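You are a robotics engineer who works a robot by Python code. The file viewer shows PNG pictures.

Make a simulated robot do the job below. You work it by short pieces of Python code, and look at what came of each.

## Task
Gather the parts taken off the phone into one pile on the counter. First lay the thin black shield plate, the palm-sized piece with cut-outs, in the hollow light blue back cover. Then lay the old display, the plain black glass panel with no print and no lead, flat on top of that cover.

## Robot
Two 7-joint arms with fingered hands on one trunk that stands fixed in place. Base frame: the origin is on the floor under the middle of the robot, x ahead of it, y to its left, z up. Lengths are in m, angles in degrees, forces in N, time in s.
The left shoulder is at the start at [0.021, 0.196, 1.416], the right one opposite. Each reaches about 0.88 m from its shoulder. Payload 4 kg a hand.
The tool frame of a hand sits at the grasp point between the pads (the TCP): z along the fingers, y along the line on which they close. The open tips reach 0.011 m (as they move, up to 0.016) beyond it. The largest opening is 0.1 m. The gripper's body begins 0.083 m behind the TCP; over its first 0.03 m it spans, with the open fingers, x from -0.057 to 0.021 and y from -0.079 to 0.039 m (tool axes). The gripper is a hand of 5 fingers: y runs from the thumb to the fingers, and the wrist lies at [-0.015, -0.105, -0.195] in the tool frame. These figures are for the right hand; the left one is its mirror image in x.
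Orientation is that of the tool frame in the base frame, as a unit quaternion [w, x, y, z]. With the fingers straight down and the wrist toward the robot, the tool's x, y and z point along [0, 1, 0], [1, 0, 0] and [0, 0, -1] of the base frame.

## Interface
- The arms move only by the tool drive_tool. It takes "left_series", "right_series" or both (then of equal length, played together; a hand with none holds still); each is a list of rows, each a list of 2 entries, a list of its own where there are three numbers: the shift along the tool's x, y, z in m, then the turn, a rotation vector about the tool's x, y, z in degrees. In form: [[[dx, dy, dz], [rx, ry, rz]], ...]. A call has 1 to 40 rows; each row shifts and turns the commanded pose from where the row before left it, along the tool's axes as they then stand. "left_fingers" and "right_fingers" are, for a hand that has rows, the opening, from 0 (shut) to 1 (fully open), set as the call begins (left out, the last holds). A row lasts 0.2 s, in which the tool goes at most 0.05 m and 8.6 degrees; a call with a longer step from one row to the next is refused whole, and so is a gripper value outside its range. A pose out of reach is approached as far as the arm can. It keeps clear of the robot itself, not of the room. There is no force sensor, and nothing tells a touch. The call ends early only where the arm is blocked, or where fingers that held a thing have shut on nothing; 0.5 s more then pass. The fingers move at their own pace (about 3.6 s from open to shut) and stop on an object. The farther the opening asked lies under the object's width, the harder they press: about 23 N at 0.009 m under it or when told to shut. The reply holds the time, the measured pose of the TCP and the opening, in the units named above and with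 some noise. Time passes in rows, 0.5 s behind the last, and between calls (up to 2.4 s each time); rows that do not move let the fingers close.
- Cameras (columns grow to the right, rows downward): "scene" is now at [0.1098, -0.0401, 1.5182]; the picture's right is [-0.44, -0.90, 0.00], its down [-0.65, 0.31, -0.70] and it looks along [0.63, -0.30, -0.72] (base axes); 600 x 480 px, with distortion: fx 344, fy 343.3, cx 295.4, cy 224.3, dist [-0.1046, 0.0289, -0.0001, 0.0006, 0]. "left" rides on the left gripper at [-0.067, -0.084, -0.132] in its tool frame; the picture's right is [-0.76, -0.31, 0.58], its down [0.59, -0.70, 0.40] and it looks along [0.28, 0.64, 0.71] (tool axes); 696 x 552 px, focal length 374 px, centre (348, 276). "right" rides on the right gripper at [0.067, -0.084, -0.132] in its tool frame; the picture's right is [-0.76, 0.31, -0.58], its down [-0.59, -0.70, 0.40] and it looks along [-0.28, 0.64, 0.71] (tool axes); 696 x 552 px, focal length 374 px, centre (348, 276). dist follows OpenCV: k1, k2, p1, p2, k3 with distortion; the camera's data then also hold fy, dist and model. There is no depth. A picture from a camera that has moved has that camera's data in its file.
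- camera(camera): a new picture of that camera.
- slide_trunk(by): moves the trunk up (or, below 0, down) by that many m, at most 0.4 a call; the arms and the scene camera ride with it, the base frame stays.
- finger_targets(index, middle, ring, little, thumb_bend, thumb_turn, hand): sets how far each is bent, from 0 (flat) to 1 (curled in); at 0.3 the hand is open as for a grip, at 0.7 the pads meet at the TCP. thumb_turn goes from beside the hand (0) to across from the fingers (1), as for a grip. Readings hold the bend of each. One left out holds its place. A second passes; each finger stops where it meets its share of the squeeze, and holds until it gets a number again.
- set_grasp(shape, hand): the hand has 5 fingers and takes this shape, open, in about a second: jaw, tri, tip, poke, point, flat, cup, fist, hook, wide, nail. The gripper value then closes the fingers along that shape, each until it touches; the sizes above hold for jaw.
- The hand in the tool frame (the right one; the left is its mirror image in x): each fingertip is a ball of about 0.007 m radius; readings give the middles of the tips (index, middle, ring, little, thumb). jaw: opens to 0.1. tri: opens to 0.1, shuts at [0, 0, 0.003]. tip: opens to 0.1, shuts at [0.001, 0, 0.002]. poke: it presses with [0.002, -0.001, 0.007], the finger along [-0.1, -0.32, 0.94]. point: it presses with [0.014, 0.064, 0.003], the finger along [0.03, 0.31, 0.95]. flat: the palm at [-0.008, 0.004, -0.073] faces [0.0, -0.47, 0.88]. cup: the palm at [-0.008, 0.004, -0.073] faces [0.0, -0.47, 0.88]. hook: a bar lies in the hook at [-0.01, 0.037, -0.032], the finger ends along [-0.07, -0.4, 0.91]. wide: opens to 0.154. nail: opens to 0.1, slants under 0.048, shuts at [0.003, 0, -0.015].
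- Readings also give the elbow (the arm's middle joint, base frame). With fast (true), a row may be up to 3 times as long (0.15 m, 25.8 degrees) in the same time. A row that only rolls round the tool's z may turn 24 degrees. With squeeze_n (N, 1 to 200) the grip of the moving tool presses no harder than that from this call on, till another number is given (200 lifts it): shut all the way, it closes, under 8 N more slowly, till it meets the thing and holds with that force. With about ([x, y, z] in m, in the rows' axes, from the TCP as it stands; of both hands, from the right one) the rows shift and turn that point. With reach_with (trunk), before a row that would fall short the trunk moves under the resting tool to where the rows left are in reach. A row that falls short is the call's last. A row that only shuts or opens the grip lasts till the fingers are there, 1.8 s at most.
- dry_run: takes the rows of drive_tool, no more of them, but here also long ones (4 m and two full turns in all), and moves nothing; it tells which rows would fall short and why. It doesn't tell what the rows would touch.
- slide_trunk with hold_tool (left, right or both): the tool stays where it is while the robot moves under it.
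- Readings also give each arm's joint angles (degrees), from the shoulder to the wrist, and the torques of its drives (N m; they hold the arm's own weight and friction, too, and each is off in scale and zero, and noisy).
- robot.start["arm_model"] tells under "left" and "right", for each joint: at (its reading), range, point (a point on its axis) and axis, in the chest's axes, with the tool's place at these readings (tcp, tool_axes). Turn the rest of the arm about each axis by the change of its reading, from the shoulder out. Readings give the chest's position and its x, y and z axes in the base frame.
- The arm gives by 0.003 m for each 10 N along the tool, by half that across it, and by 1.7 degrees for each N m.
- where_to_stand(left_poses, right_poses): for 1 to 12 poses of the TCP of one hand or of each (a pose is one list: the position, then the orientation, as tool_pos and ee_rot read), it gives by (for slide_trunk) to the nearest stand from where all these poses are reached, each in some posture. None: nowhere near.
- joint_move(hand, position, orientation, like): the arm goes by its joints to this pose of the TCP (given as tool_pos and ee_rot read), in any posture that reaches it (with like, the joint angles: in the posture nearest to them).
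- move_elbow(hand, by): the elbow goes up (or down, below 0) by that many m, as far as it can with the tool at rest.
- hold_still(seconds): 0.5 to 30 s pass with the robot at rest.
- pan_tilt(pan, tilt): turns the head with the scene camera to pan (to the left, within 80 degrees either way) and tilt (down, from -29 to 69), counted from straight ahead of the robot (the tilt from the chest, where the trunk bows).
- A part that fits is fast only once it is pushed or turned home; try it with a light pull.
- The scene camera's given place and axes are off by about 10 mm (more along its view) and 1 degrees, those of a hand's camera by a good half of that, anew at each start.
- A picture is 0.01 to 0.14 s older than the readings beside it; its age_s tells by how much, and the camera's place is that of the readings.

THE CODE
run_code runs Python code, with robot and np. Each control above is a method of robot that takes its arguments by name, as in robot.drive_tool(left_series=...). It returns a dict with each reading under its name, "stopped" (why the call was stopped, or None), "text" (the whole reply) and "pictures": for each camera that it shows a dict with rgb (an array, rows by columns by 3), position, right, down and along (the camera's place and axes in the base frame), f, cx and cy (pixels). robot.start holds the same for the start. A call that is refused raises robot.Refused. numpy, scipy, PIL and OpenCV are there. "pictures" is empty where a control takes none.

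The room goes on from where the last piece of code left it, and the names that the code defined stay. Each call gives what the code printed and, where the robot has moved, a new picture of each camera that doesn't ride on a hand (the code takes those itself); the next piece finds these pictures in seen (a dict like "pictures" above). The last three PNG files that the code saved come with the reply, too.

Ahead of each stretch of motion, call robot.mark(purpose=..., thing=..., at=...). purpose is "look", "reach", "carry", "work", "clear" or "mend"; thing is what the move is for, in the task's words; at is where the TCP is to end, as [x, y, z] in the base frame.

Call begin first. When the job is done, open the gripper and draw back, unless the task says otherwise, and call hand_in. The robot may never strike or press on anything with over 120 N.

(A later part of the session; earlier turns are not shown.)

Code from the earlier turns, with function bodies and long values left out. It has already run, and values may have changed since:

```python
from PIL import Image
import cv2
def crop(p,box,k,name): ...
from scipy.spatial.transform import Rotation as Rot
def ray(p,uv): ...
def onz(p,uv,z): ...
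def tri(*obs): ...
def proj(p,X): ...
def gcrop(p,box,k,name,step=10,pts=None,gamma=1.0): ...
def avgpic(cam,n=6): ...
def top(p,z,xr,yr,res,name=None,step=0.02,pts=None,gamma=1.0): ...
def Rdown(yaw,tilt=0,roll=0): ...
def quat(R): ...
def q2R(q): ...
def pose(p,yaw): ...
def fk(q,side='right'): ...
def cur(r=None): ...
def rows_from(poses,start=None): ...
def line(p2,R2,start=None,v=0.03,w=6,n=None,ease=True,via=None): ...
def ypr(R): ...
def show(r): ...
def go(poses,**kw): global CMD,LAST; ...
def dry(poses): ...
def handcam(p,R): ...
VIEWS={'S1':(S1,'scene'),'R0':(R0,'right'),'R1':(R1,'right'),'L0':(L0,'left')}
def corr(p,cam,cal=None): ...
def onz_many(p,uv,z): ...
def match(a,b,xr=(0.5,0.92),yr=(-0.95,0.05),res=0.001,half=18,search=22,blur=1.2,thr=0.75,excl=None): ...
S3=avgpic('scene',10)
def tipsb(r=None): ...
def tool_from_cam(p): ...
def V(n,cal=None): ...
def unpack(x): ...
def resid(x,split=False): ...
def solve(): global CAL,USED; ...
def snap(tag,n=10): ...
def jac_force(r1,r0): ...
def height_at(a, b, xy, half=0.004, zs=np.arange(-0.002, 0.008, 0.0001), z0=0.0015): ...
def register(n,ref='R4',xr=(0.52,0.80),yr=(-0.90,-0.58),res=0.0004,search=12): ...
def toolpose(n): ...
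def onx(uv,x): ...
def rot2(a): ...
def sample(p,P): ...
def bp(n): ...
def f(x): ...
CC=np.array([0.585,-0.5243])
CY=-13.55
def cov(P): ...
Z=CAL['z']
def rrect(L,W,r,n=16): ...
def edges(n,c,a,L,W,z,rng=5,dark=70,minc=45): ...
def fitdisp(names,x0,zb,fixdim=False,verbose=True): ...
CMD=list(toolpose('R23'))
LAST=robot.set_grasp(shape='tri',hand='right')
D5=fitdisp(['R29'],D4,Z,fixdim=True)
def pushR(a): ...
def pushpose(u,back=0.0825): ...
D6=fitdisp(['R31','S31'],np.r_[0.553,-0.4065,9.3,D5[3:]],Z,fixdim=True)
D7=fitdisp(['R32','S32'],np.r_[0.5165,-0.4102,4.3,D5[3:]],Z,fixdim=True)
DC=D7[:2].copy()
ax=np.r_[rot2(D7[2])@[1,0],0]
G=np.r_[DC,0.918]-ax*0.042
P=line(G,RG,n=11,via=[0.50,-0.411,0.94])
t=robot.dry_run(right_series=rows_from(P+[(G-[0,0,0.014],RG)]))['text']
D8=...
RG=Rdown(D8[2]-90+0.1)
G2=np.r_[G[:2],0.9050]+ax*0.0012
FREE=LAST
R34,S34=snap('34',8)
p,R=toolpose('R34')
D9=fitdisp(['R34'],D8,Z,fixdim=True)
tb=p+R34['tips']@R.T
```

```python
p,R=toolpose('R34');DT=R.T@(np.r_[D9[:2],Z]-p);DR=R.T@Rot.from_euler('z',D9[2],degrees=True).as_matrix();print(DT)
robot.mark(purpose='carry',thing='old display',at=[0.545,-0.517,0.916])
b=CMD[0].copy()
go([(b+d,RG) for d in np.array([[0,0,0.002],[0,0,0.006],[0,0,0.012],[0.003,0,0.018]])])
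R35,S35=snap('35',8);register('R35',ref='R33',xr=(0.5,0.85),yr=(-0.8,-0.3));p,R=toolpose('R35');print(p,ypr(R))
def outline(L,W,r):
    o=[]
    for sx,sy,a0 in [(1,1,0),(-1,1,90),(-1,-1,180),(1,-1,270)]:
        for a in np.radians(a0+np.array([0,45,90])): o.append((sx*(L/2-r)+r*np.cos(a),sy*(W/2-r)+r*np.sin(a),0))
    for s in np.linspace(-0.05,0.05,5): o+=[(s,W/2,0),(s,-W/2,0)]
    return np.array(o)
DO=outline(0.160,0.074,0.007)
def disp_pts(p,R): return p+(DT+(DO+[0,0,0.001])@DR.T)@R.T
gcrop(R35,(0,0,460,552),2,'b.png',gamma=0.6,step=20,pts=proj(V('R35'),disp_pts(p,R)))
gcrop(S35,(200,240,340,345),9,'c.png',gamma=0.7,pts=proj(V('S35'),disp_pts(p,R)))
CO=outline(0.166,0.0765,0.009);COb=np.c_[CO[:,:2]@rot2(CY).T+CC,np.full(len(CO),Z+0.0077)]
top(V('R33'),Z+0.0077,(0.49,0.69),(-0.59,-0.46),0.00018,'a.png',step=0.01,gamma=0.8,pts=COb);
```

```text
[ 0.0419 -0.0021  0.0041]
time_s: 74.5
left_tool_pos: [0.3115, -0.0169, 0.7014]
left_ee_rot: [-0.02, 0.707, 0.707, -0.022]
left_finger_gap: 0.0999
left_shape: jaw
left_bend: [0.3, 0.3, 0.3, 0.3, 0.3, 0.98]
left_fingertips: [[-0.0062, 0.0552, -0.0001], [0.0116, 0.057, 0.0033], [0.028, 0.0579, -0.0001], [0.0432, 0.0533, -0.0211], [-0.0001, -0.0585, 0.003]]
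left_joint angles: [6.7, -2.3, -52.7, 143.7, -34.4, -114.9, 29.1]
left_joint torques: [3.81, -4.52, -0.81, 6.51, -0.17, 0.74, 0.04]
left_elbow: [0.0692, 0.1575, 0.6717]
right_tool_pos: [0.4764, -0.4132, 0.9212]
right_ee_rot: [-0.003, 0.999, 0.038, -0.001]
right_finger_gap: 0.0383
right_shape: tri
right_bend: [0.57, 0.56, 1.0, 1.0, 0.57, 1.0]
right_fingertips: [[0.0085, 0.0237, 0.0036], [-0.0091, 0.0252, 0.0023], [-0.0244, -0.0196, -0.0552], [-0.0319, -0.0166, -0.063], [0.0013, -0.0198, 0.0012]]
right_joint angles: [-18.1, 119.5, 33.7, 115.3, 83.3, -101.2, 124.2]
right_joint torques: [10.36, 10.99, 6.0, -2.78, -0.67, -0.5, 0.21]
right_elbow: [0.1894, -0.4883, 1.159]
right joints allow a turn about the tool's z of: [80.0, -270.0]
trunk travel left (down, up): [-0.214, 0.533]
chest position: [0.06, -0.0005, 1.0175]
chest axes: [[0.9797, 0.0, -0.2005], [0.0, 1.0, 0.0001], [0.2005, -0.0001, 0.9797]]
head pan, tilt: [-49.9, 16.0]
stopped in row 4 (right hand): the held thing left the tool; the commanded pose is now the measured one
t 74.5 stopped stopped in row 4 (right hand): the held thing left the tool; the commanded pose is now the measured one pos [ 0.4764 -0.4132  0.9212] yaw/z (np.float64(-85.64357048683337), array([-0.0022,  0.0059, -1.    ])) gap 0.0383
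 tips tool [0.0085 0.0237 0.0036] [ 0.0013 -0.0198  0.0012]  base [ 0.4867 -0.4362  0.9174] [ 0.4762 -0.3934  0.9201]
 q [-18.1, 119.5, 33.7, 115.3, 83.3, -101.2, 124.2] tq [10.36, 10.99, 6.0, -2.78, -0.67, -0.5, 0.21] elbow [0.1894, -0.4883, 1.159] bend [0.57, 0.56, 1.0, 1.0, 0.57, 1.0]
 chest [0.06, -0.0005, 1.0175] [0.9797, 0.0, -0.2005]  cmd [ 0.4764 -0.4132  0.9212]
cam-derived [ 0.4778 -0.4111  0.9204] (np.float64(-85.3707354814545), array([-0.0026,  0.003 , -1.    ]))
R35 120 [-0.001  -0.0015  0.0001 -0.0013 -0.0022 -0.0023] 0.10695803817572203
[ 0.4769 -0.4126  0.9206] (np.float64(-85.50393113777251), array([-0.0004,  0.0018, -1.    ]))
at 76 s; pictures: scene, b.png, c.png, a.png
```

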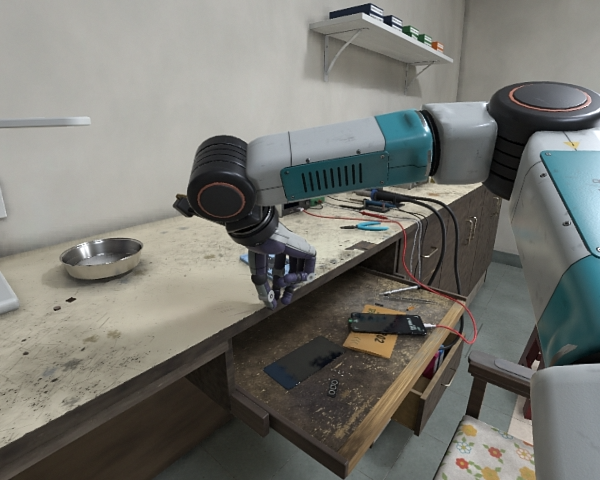

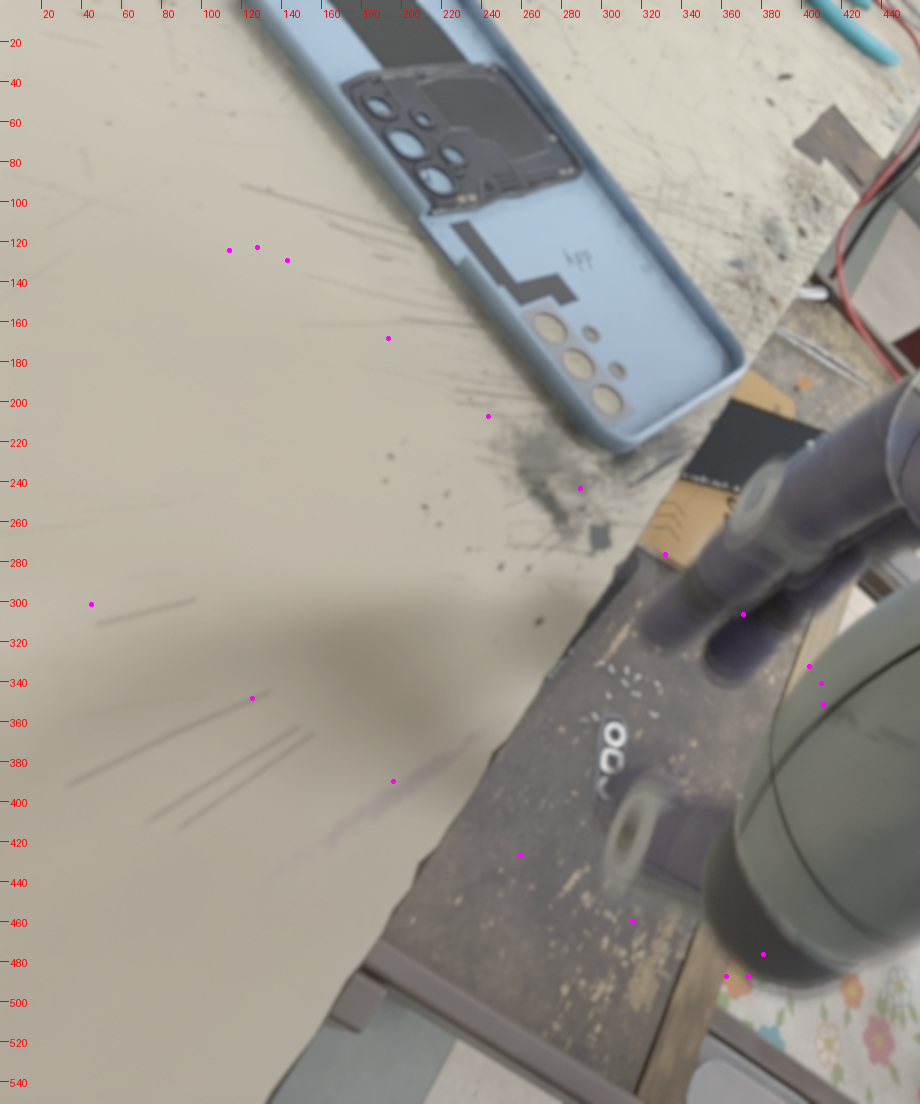

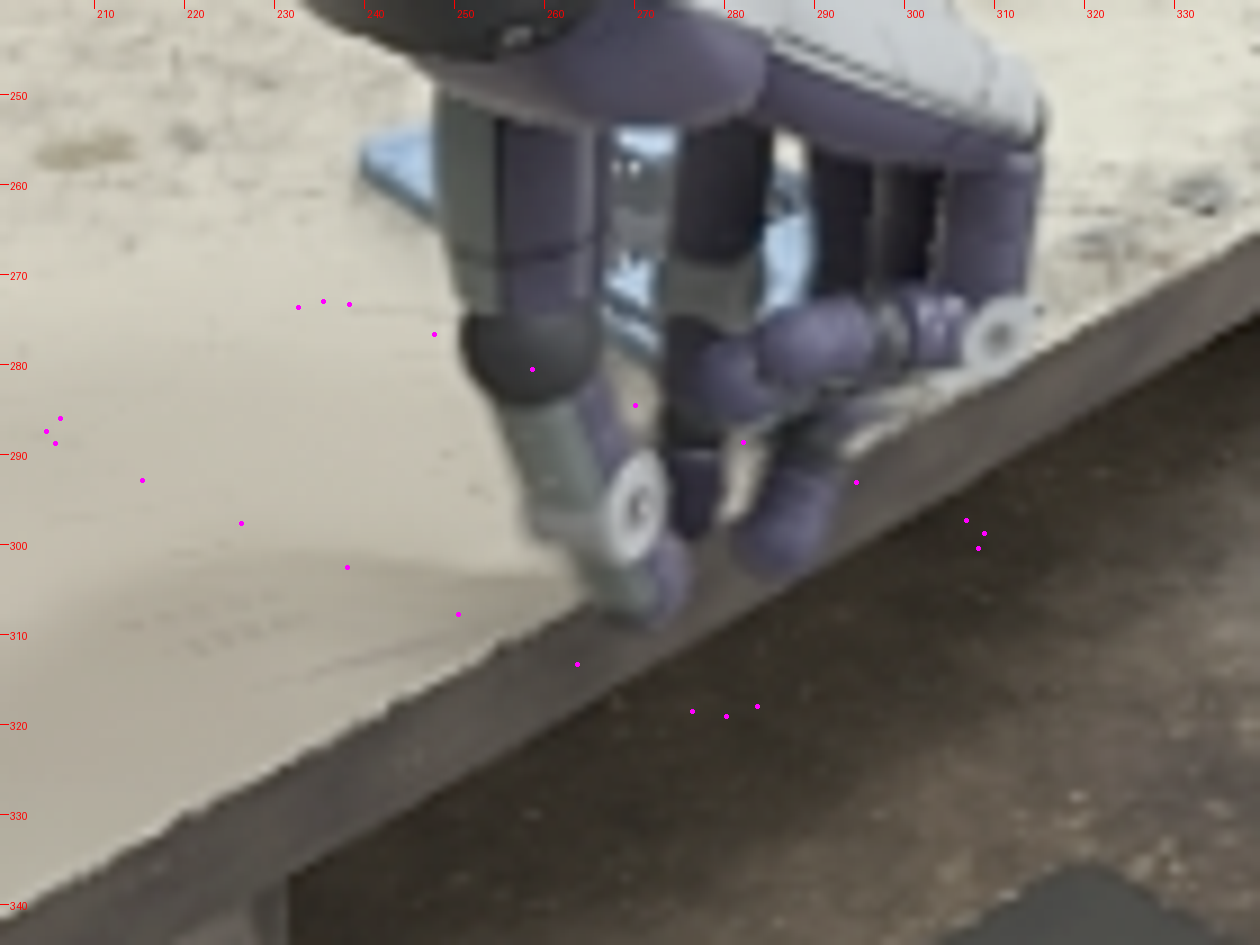

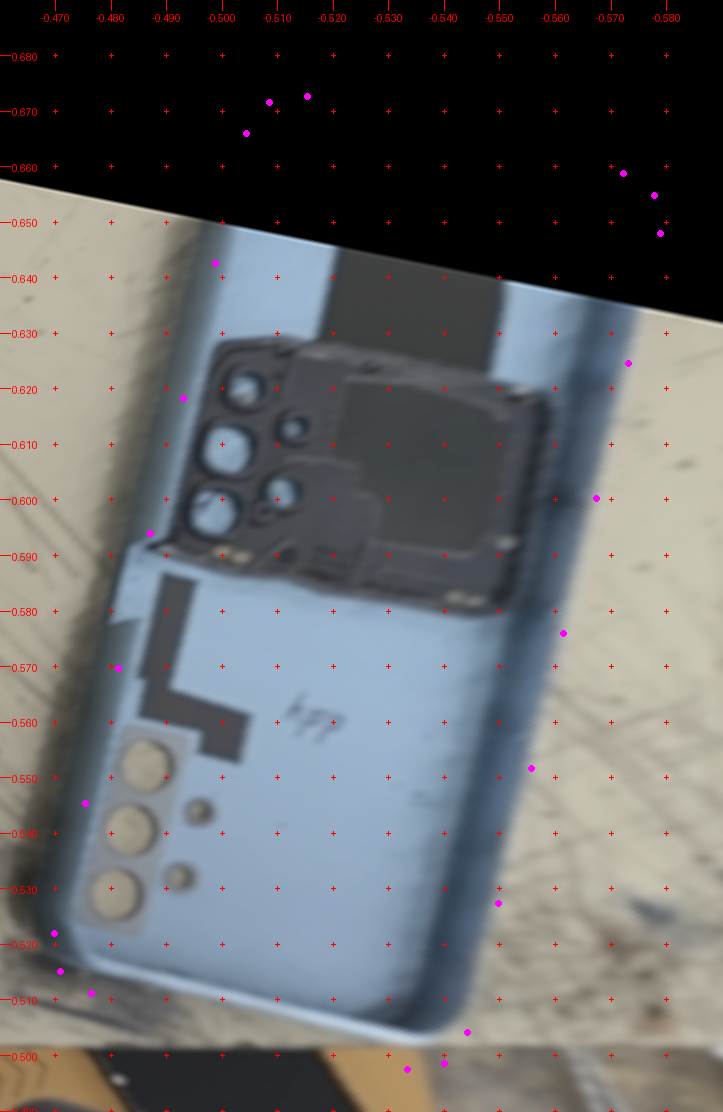

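```python
R36,S36=snap('36',12);register('R36',ref='R33',xr=(0.5,0.85),yr=(-0.8,-0.3))
gcrop(S36,(220,270,480,480),5,'a.png',gamma=0.6,step=20)
gcrop(R36,(160,160,460,552),3,'b.png',gamma=0.6,step=20)
L1=avgpic('left',8);VIEWS['L1']=(L1,'left');gcrop(L1,(0,0,696,552),2,'c.png',gamma=0.6,step=50)
print('card corner',tri((V('S1'),(415.5,271.5)),(V('R1'),(141,371)),(V('S3'),(343,346))))
print('card corner2',tri((V('S1'),(443.5,293.5)),(V('R1'),(196,455)),(V('S3'),(389.5,358.5))))
print('lens frame',tri((V('S1'),(395,301)),(V('R0'),(240,386)),(V('S3'),(333,387))))
```

```text
cam-derived [ 0.4771 -0.4129  0.9208] (np.float64(-85.44328891128326), array([-0.0041,  0.0014, -1.    ]))
R36 115 [-0.0007  0.0004  0.      0.0007 -0.0031 -0.0004] 0.06873456693136182
card corner (array([ 0.4669, -0.5949,  0.7378]), [np.float64(0.0016503874096183418), np.float64(0.0007498941171408227), np.float64(0.0011406077157970211)])
card corner2 (array([ 0.3763, -0.6203,  0.7346]), [np.float64(0.0011983998412923218), np.float64(0.0019127580753653002), np.float64(0.0008148594862115337)])
lens frame (array([ 0.4171, -0.4866,  0.7357]), [np.float64(0.00034706404092797966), np.float64(0.0002490021166634714), np.float64(0.00011527757890169057)])
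at 76 s; pictures: a.png, b.png, c.png
```

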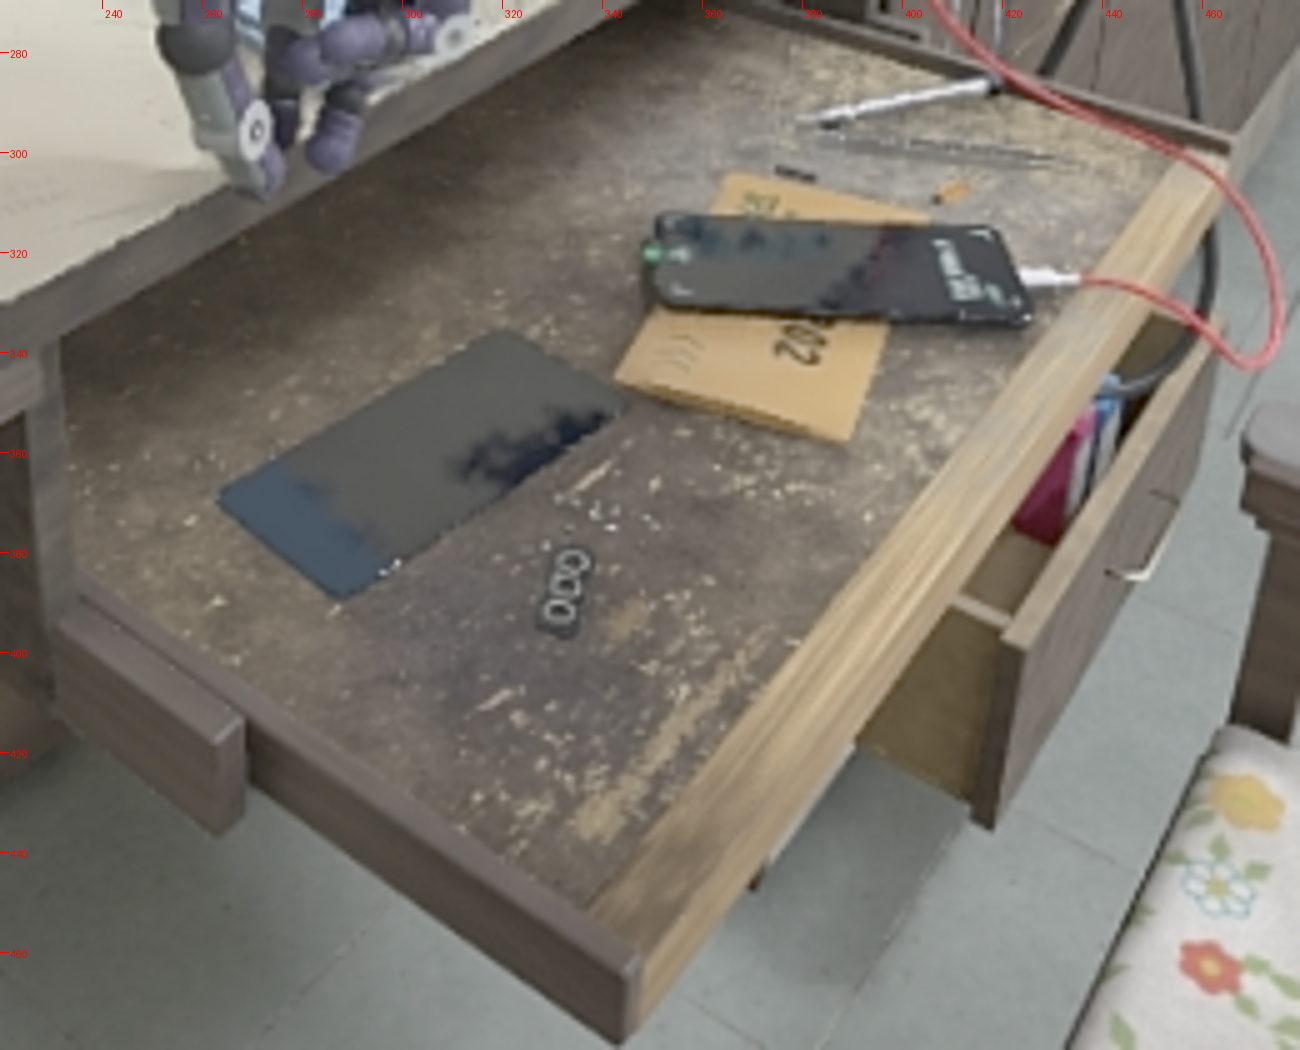

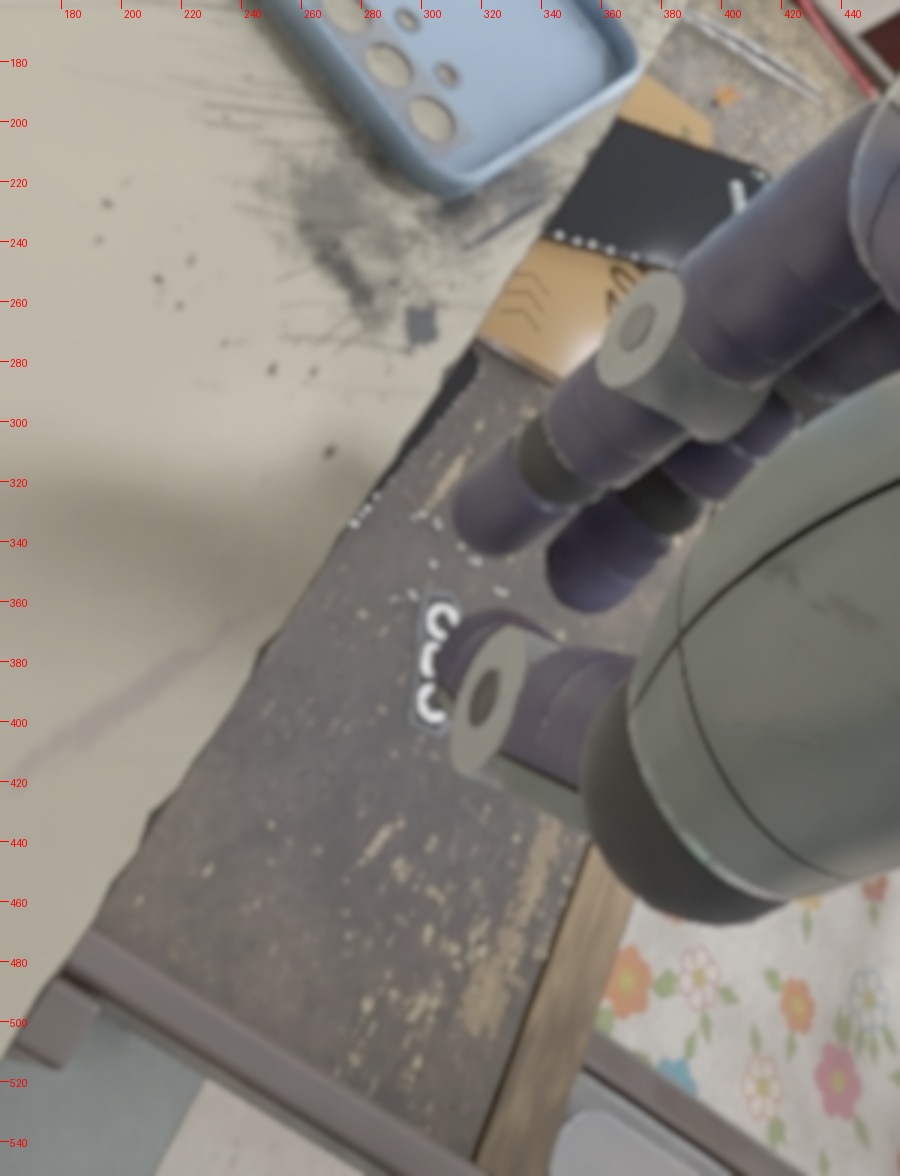

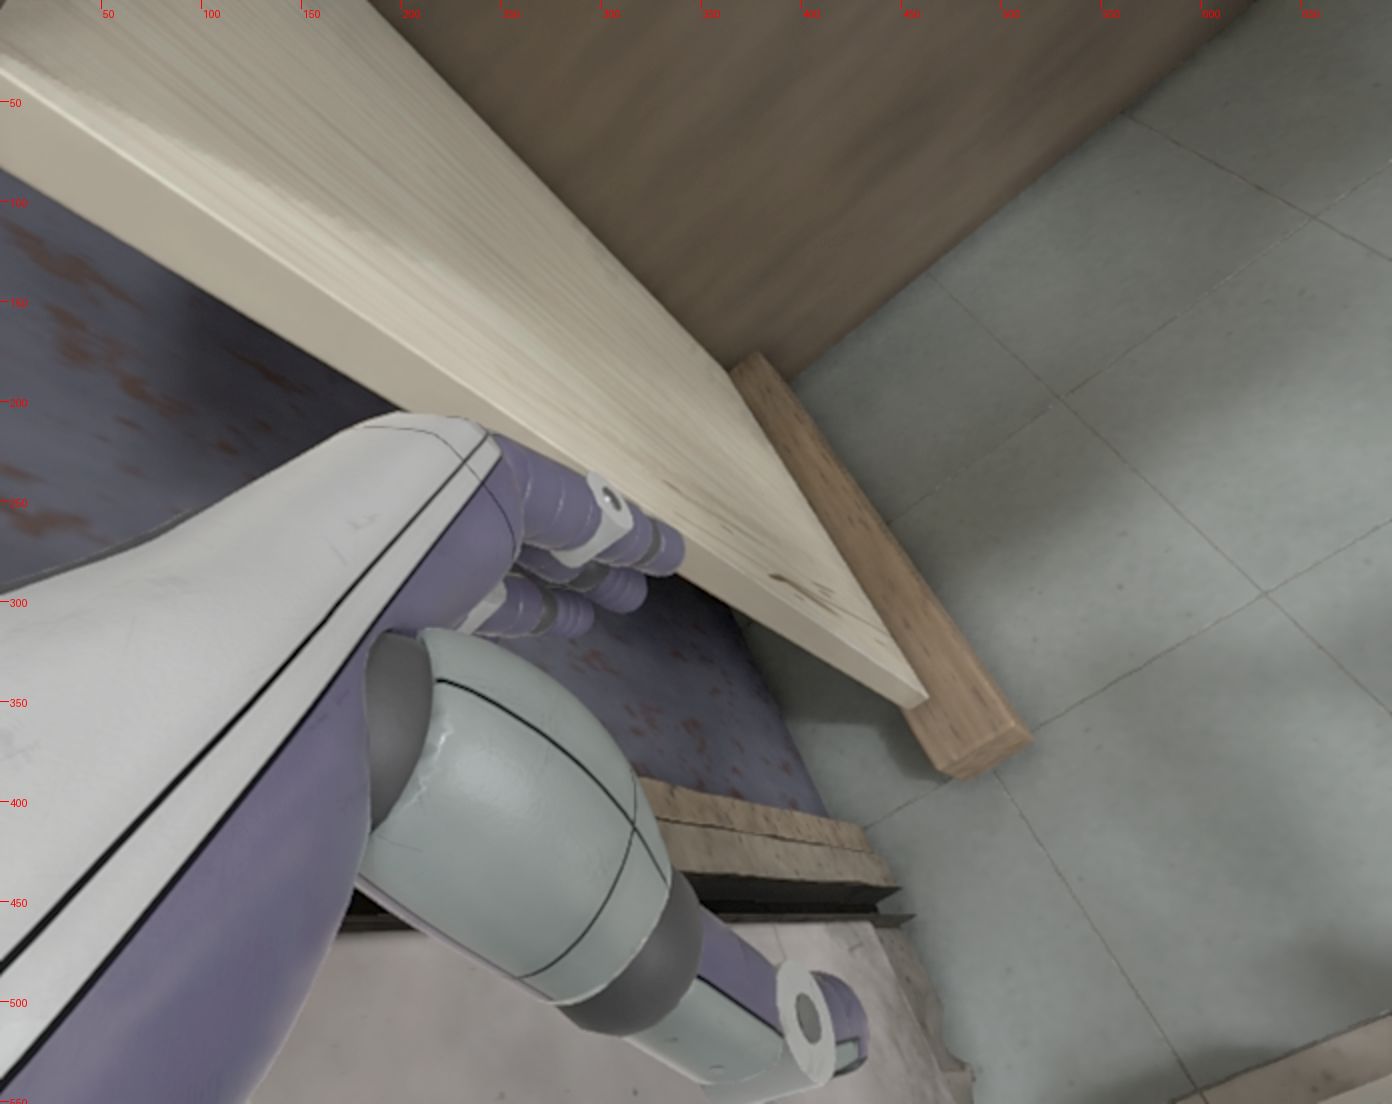

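```python
def planez(a,b,xr,yr,zs,res=0.001,blur=1.2):
    c=[]
    for z in zs:
        g=[]
        for n in (a,b):
            i=np.log(top(V(n),z,xr,yr,res).mean(2)+10).astype(np.float32);i=cv2.GaussianBlur(i,(0,0),blur)-cv2.GaussianBlur(i,(0,0),blur*4);g.append((i-i.mean())/i.std())
        c.append((g[0]*g[1]).mean())
    return round(float(zs[int(np.argmax(c))]),4),round(float(max(c)),2)
for a,b in [('R0','R36'),('S36','R36'),('S3','R0'),('S3','S1'),('S1','R36')]:
    print(a,b,planez(a,b,(0.365,0.45),(-0.455,-0.39),np.arange(0.72,0.745,0.0005)))
ZS=0.733
top(V('S36'),ZS,(0.28,0.60),(-0.76,-0.32),0.00035,'a.png',step=0.02,gamma=0.6);
top(V('R36'),ZS,(0.28,0.60),(-0.76,-0.32),0.00035,'b.png',step=0.02,gamma=0.6);
top(V('R0'),ZS,(0.28,0.60),(-0.76,-0.32),0.00035,'c.png',step=0.02,gamma=0.6);
```

```text
R0 R36 (0.7355, 0.98)
S36 R36 (0.736, 0.98)
S3 R0 (0.736, 0.97)
S3 S1 (0.7355, 0.93)
S1 R36 (0.736, 0.91)
at 76 s; pictures: a.png, b.png, c.png
```

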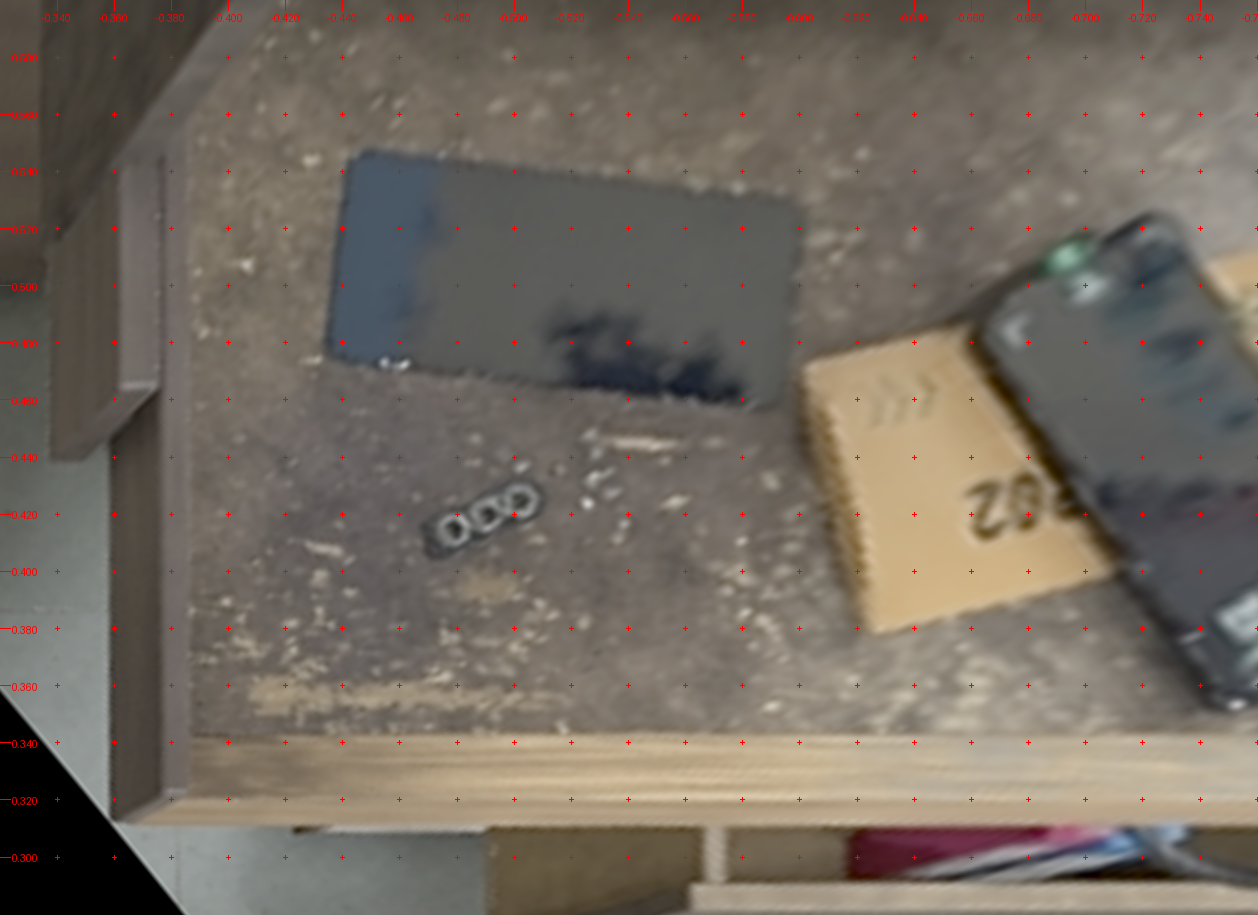

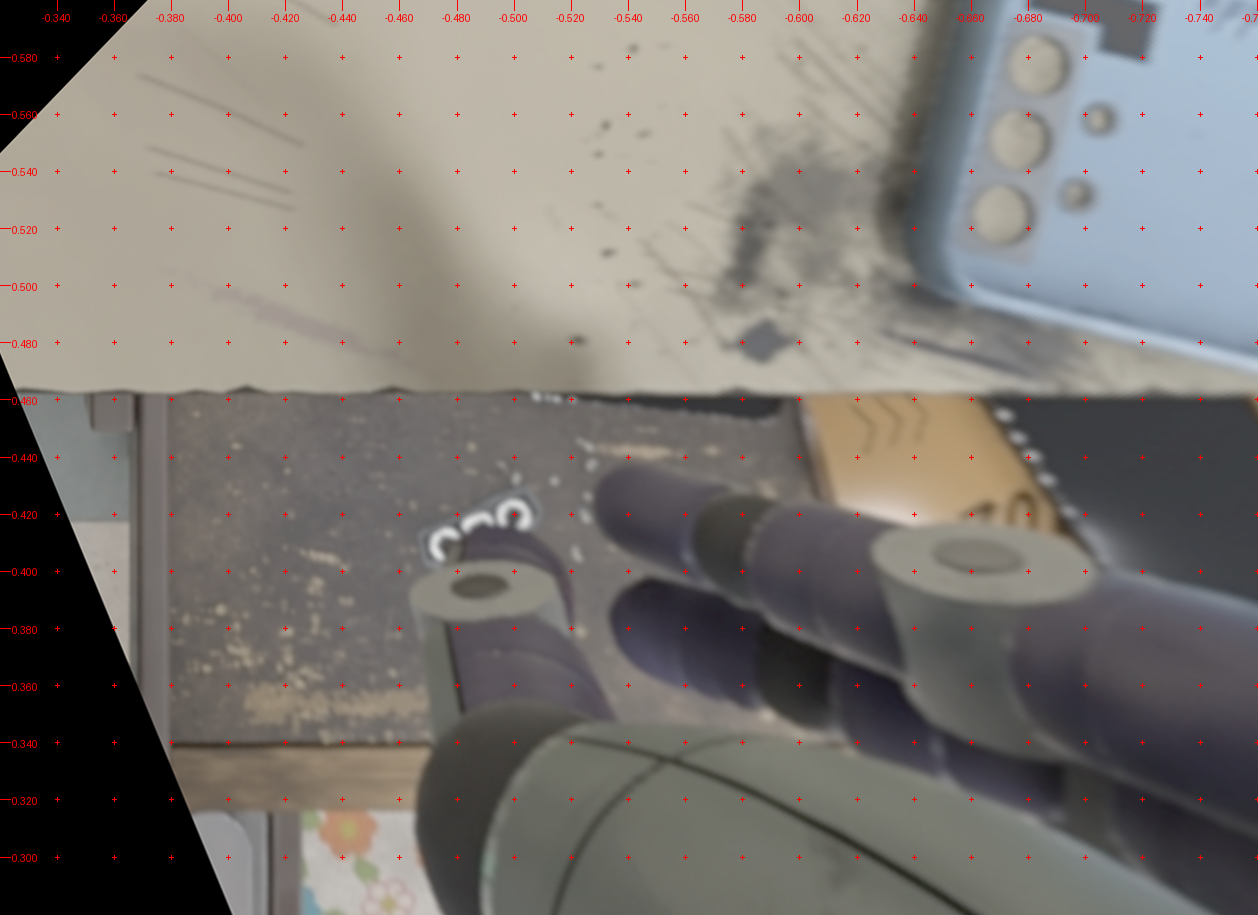

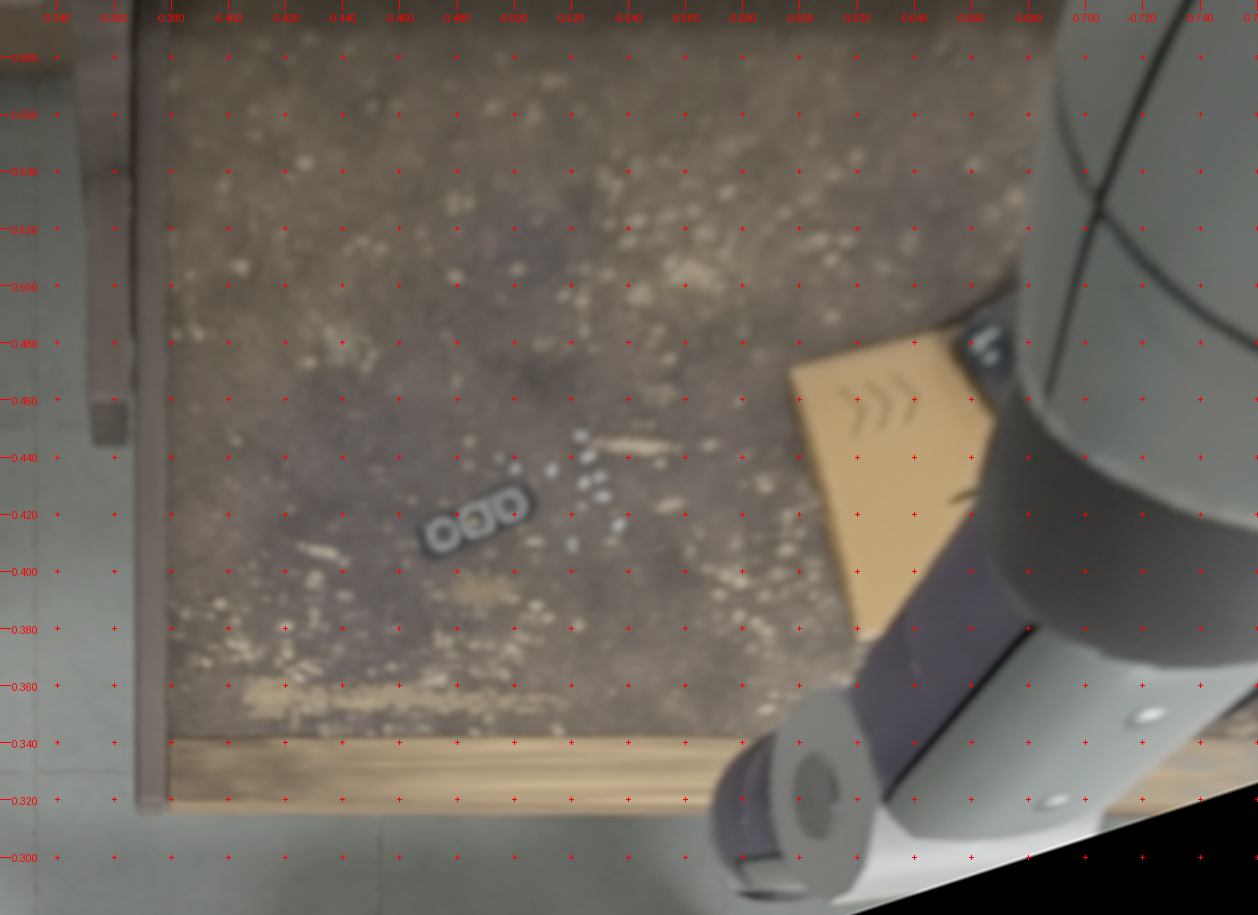

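```python
ZS=0.736
print(onz_many(V('S36'),[(262.5,368.5),(319.5,335),(346.5,350.5),(287.5,390)],ZS+0.001))
d=np.abs(S36['rgb'].astype(int)-S3['rgb']).max(2);Image.fromarray(np.clip(d*4,0,255).astype(np.uint8)).resize((1200,960)).save('c.png')
im=Image.new('RGB',(1500,780))
for i,(n,box) in enumerate([('18',(220,110,345,240)),('33',(200,150,325,280))]):
    p,R=toolpose('R'+n)
    pts=np.array([p+R@[x,y,z] for x in np.linspace(-0.055,0.02,6) for y,z in [(0.0,-0.141),(0.0,-0.161),(0.03,-0.141)]])
    gcrop(VIEWS['S'+n][0],box,6,'t.png',pts=proj(V('S'+n),pts));im.paste(Image.open('t.png'),(750*i,0))
im.save('t.png')
RS=Rdown(-6)
P=line([0.415,-0.49,0.86],Rdown(-25),n=10,via=[0.42,-0.44,0.915],ease=False)
P+=line([0.485,-0.513,0.757],RS,start=P[-1],n=9,via=[0.41,-0.513,0.765],ease=False)
dry(P+[(np.array([0.499,-0.515,0.738]),RS)])
HP=np.array([[x,y,z] for x in(-0.058,0.024) for y,z in[(0.062,0.011),(0.067,-0.04),(0.055,-0.083),(0.039,-0.113),(0.0,-0.127),(-0.04,-0.17)]]+[[0.09,-0.06,-0.12],[0.09,-0.06,-0.16],[0.09,-0.11,-0.14]])
def clear(p,R,H=HP):
    Q=p+H@R.T;dx=np.maximum(0.499-Q[:,0],0);dz=np.maximum(np.maximum(0.881-Q[:,2],Q[:,2]-0.901),0);return np.hypot(dx,dz).min()
print([round(clear(*q),3) for q in P],clear(np.array([0.499,-0.515,0.745]),RS))
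```

```text
[[ 0.5438 -0.4413  0.737 ]
 [ 0.5266 -0.5959  0.737 ]
 [ 0.4534 -0.5876  0.737 ]
 [ 0.4724 -0.4303  0.737 ]]
every row is in reach
right fingertips at the last pose, as now bent (base frame): [[0.508, -0.507, 0.736], [0.509, -0.526, 0.734], [0.481, -0.538, 0.779], [0.481, -0.548, 0.787], [0.489, -0.515, 0.735]]
[np.float64(0.007), np.float64(0.005), np.float64(0.006), np.float64(0.009), np.float64(0.011), np.float64(0.013), np.float64(0.015), np.float64(0.02), np.float64(0.016), np.float64(0.013), np.float64(0.013), np.float64(0.022), np.float64(0.019), np.float64(0.014), np.float64(0.018), np.float64(0.012), np.float64(0.003), np.float64(0.008), np.float64(0.011)] 0.009000000000000008
at 76 s; pictures: scene, c.png, t.png
```

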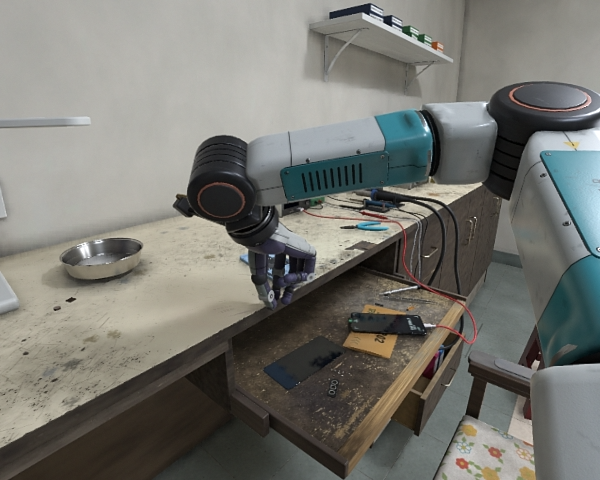

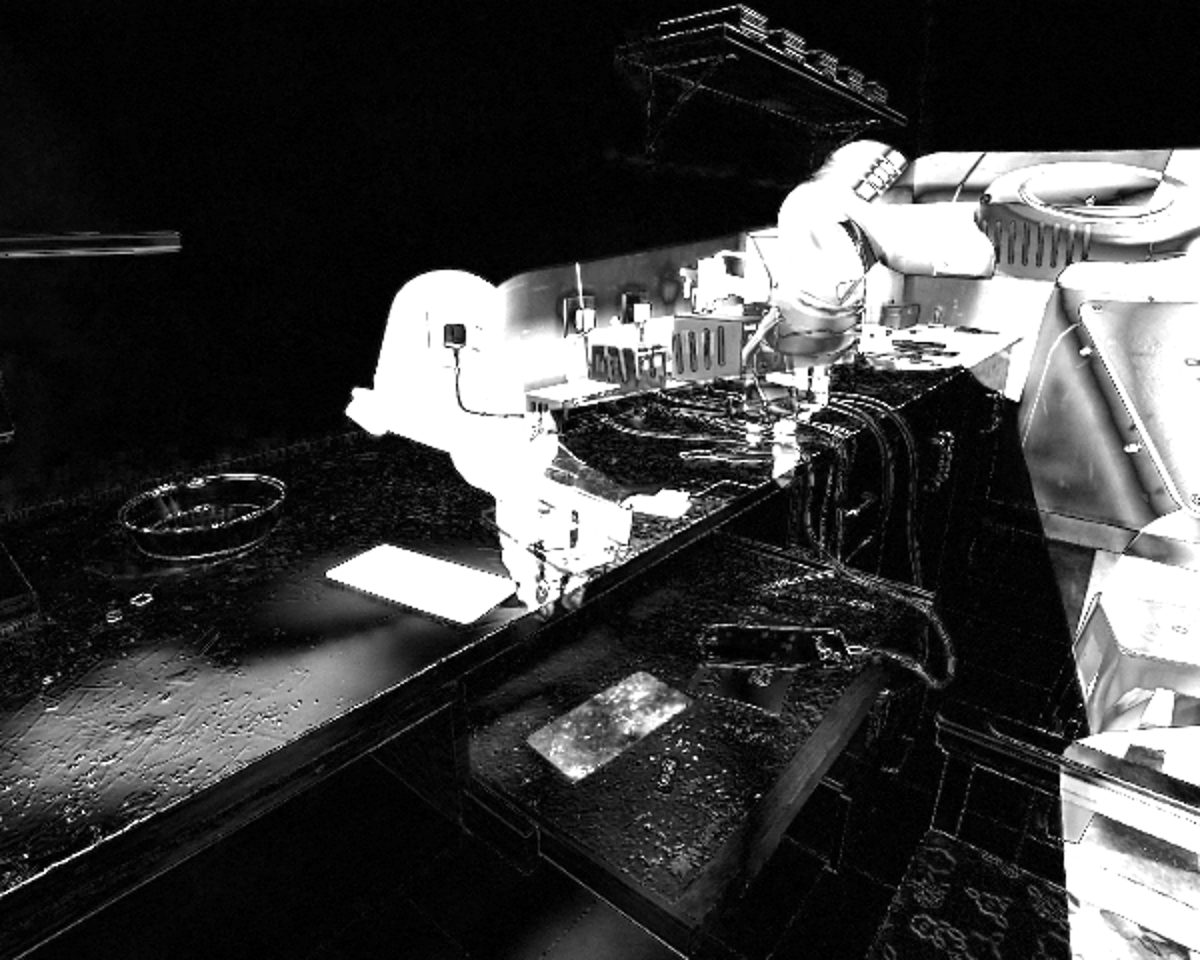

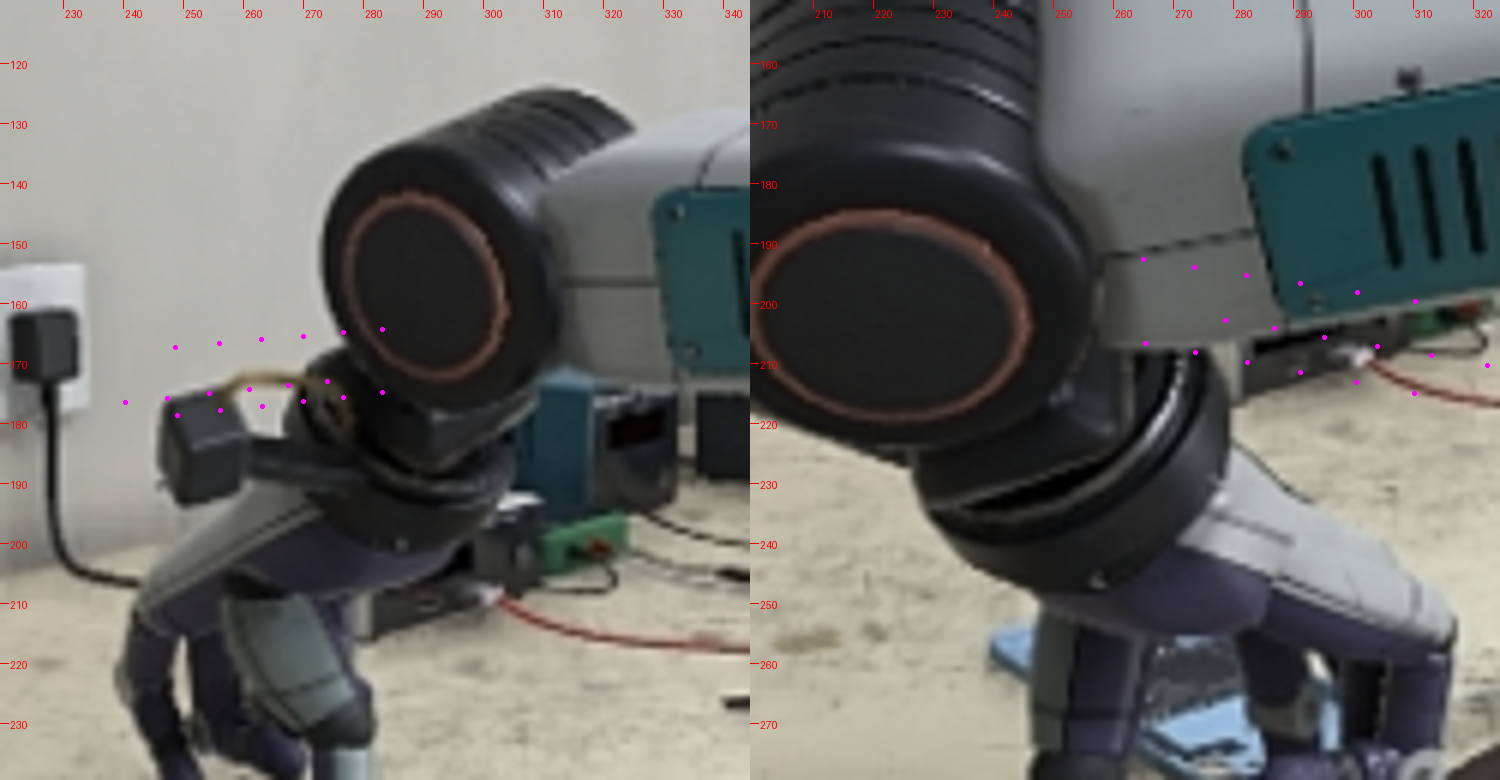

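```python
RS=Rdown(-6.6,tilt=0.1)
from scipy.interpolate import CubicSpline
def spline(keys,n):
    # keys: (t,[x,y,z],yaw)
    ts=[k[0] for k in keys];cs=CubicSpline(ts,[list(k[1])+[k[2]] for k in keys],bc_type='clamped')
    return [(cs(t)[:3],Rdown(cs(t)[3],tilt=0.1)) for t in np.linspace(ts[0],ts[-1],n+1)[1:]]
CMD=list(toolpose('R36'))
P=spline([(0,CMD[0],-85.5),(0.22,[0.425,-0.445,0.912],-66),(0.48,[0.395,-0.495,0.83],-30),(0.74,[0.425,-0.511,0.765],-9),(1,[0.494,-0.5138,0.752],-6.6)],22)
print([round(float(clear(*q)),3) for q in P]);print(np.array([q[0] for q in P])[-8:])
t=robot.dry_run(right_series=rows_from(P))['text'];print(t)
if t.startswith('every') and min(q[0][2] for q in P)>0.748:
    robot.mark(purpose='mend',thing='old display',at=[0.499,-0.514,0.741])
    LAST=robot.set_grasp(shape='nail',hand='right')
    go(P,right_fingers=0.635,squeeze_n=10)
    R37,S37=snap('37',12)
    gcrop(R37,(0,0,696,552),2,'b.png',gamma=0.6,step=50)
    gcrop(S37,(220,200,440,420),5,'c.png',gamma=0.6,step=20)
```

```text
[0.009, 0.009, 0.014, 0.021, 0.028, 0.033, 0.037, 0.036, 0.035, 0.034, 0.038, 0.043, 0.04, 0.038, 0.037, 0.035, 0.023, 0.013, 0.014, 0.015, 0.006, 0.003]
[[ 0.4111 -0.5095  0.7746]
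 [ 0.4215 -0.5107  0.7668]
 [ 0.4352 -0.5117  0.761 ]
 [ 0.4509 -0.5124  0.7569]
 [ 0.4667 -0.513   0.7543]
 [ 0.4805 -0.5135  0.7528]
 [ 0.4903 -0.5137  0.7521]
 [ 0.494  -0.5138  0.752 ]]
every row is in reach
right fingertips at the last pose, as now bent (base frame): [[0.502, -0.507, 0.75], [0.503, -0.525, 0.747], [0.475, -0.537, 0.793], [0.474, -0.547, 0.8], [0.483, -0.513, 0.749]]
t 81.3 stopped None pos [ 0.4931 -0.5158  0.7531] yaw/z (np.float64(-6.893476111293619), array([-0.0081,  0.0062, -0.9999])) gap 0.0633
 tips tool [-0.0002  0.0381 -0.0026] [ 0.0004 -0.0404 -0.0034]  base [ 0.5309 -0.5206  0.7554] [ 0.4531 -0.5106  0.7569]
 q [0.9, 63.3, 23.6, 105.0, 60.3, -70.8, 10.6] tq [7.14, 16.1, 6.93, 2.61, -0.25, 0.88, 0.23] elbow [0.0812, -0.5057, 0.868] bend [0.48, 0.91, 0.94, 0.96, 0.38, 1.0]
 chest [0.0595, -0.0009, 1.0182] [0.9799, 0.0, -0.1997]  cmd [ 0.494  -0.5138  0.752 ]
cam-derived [ 0.4931 -0.5136  0.7534] (np.float64(-6.7606364669789665), array([-0.0045,  0.0047, -1.    ]))
at 81 s; pictures: scene, b.png, c.png
```

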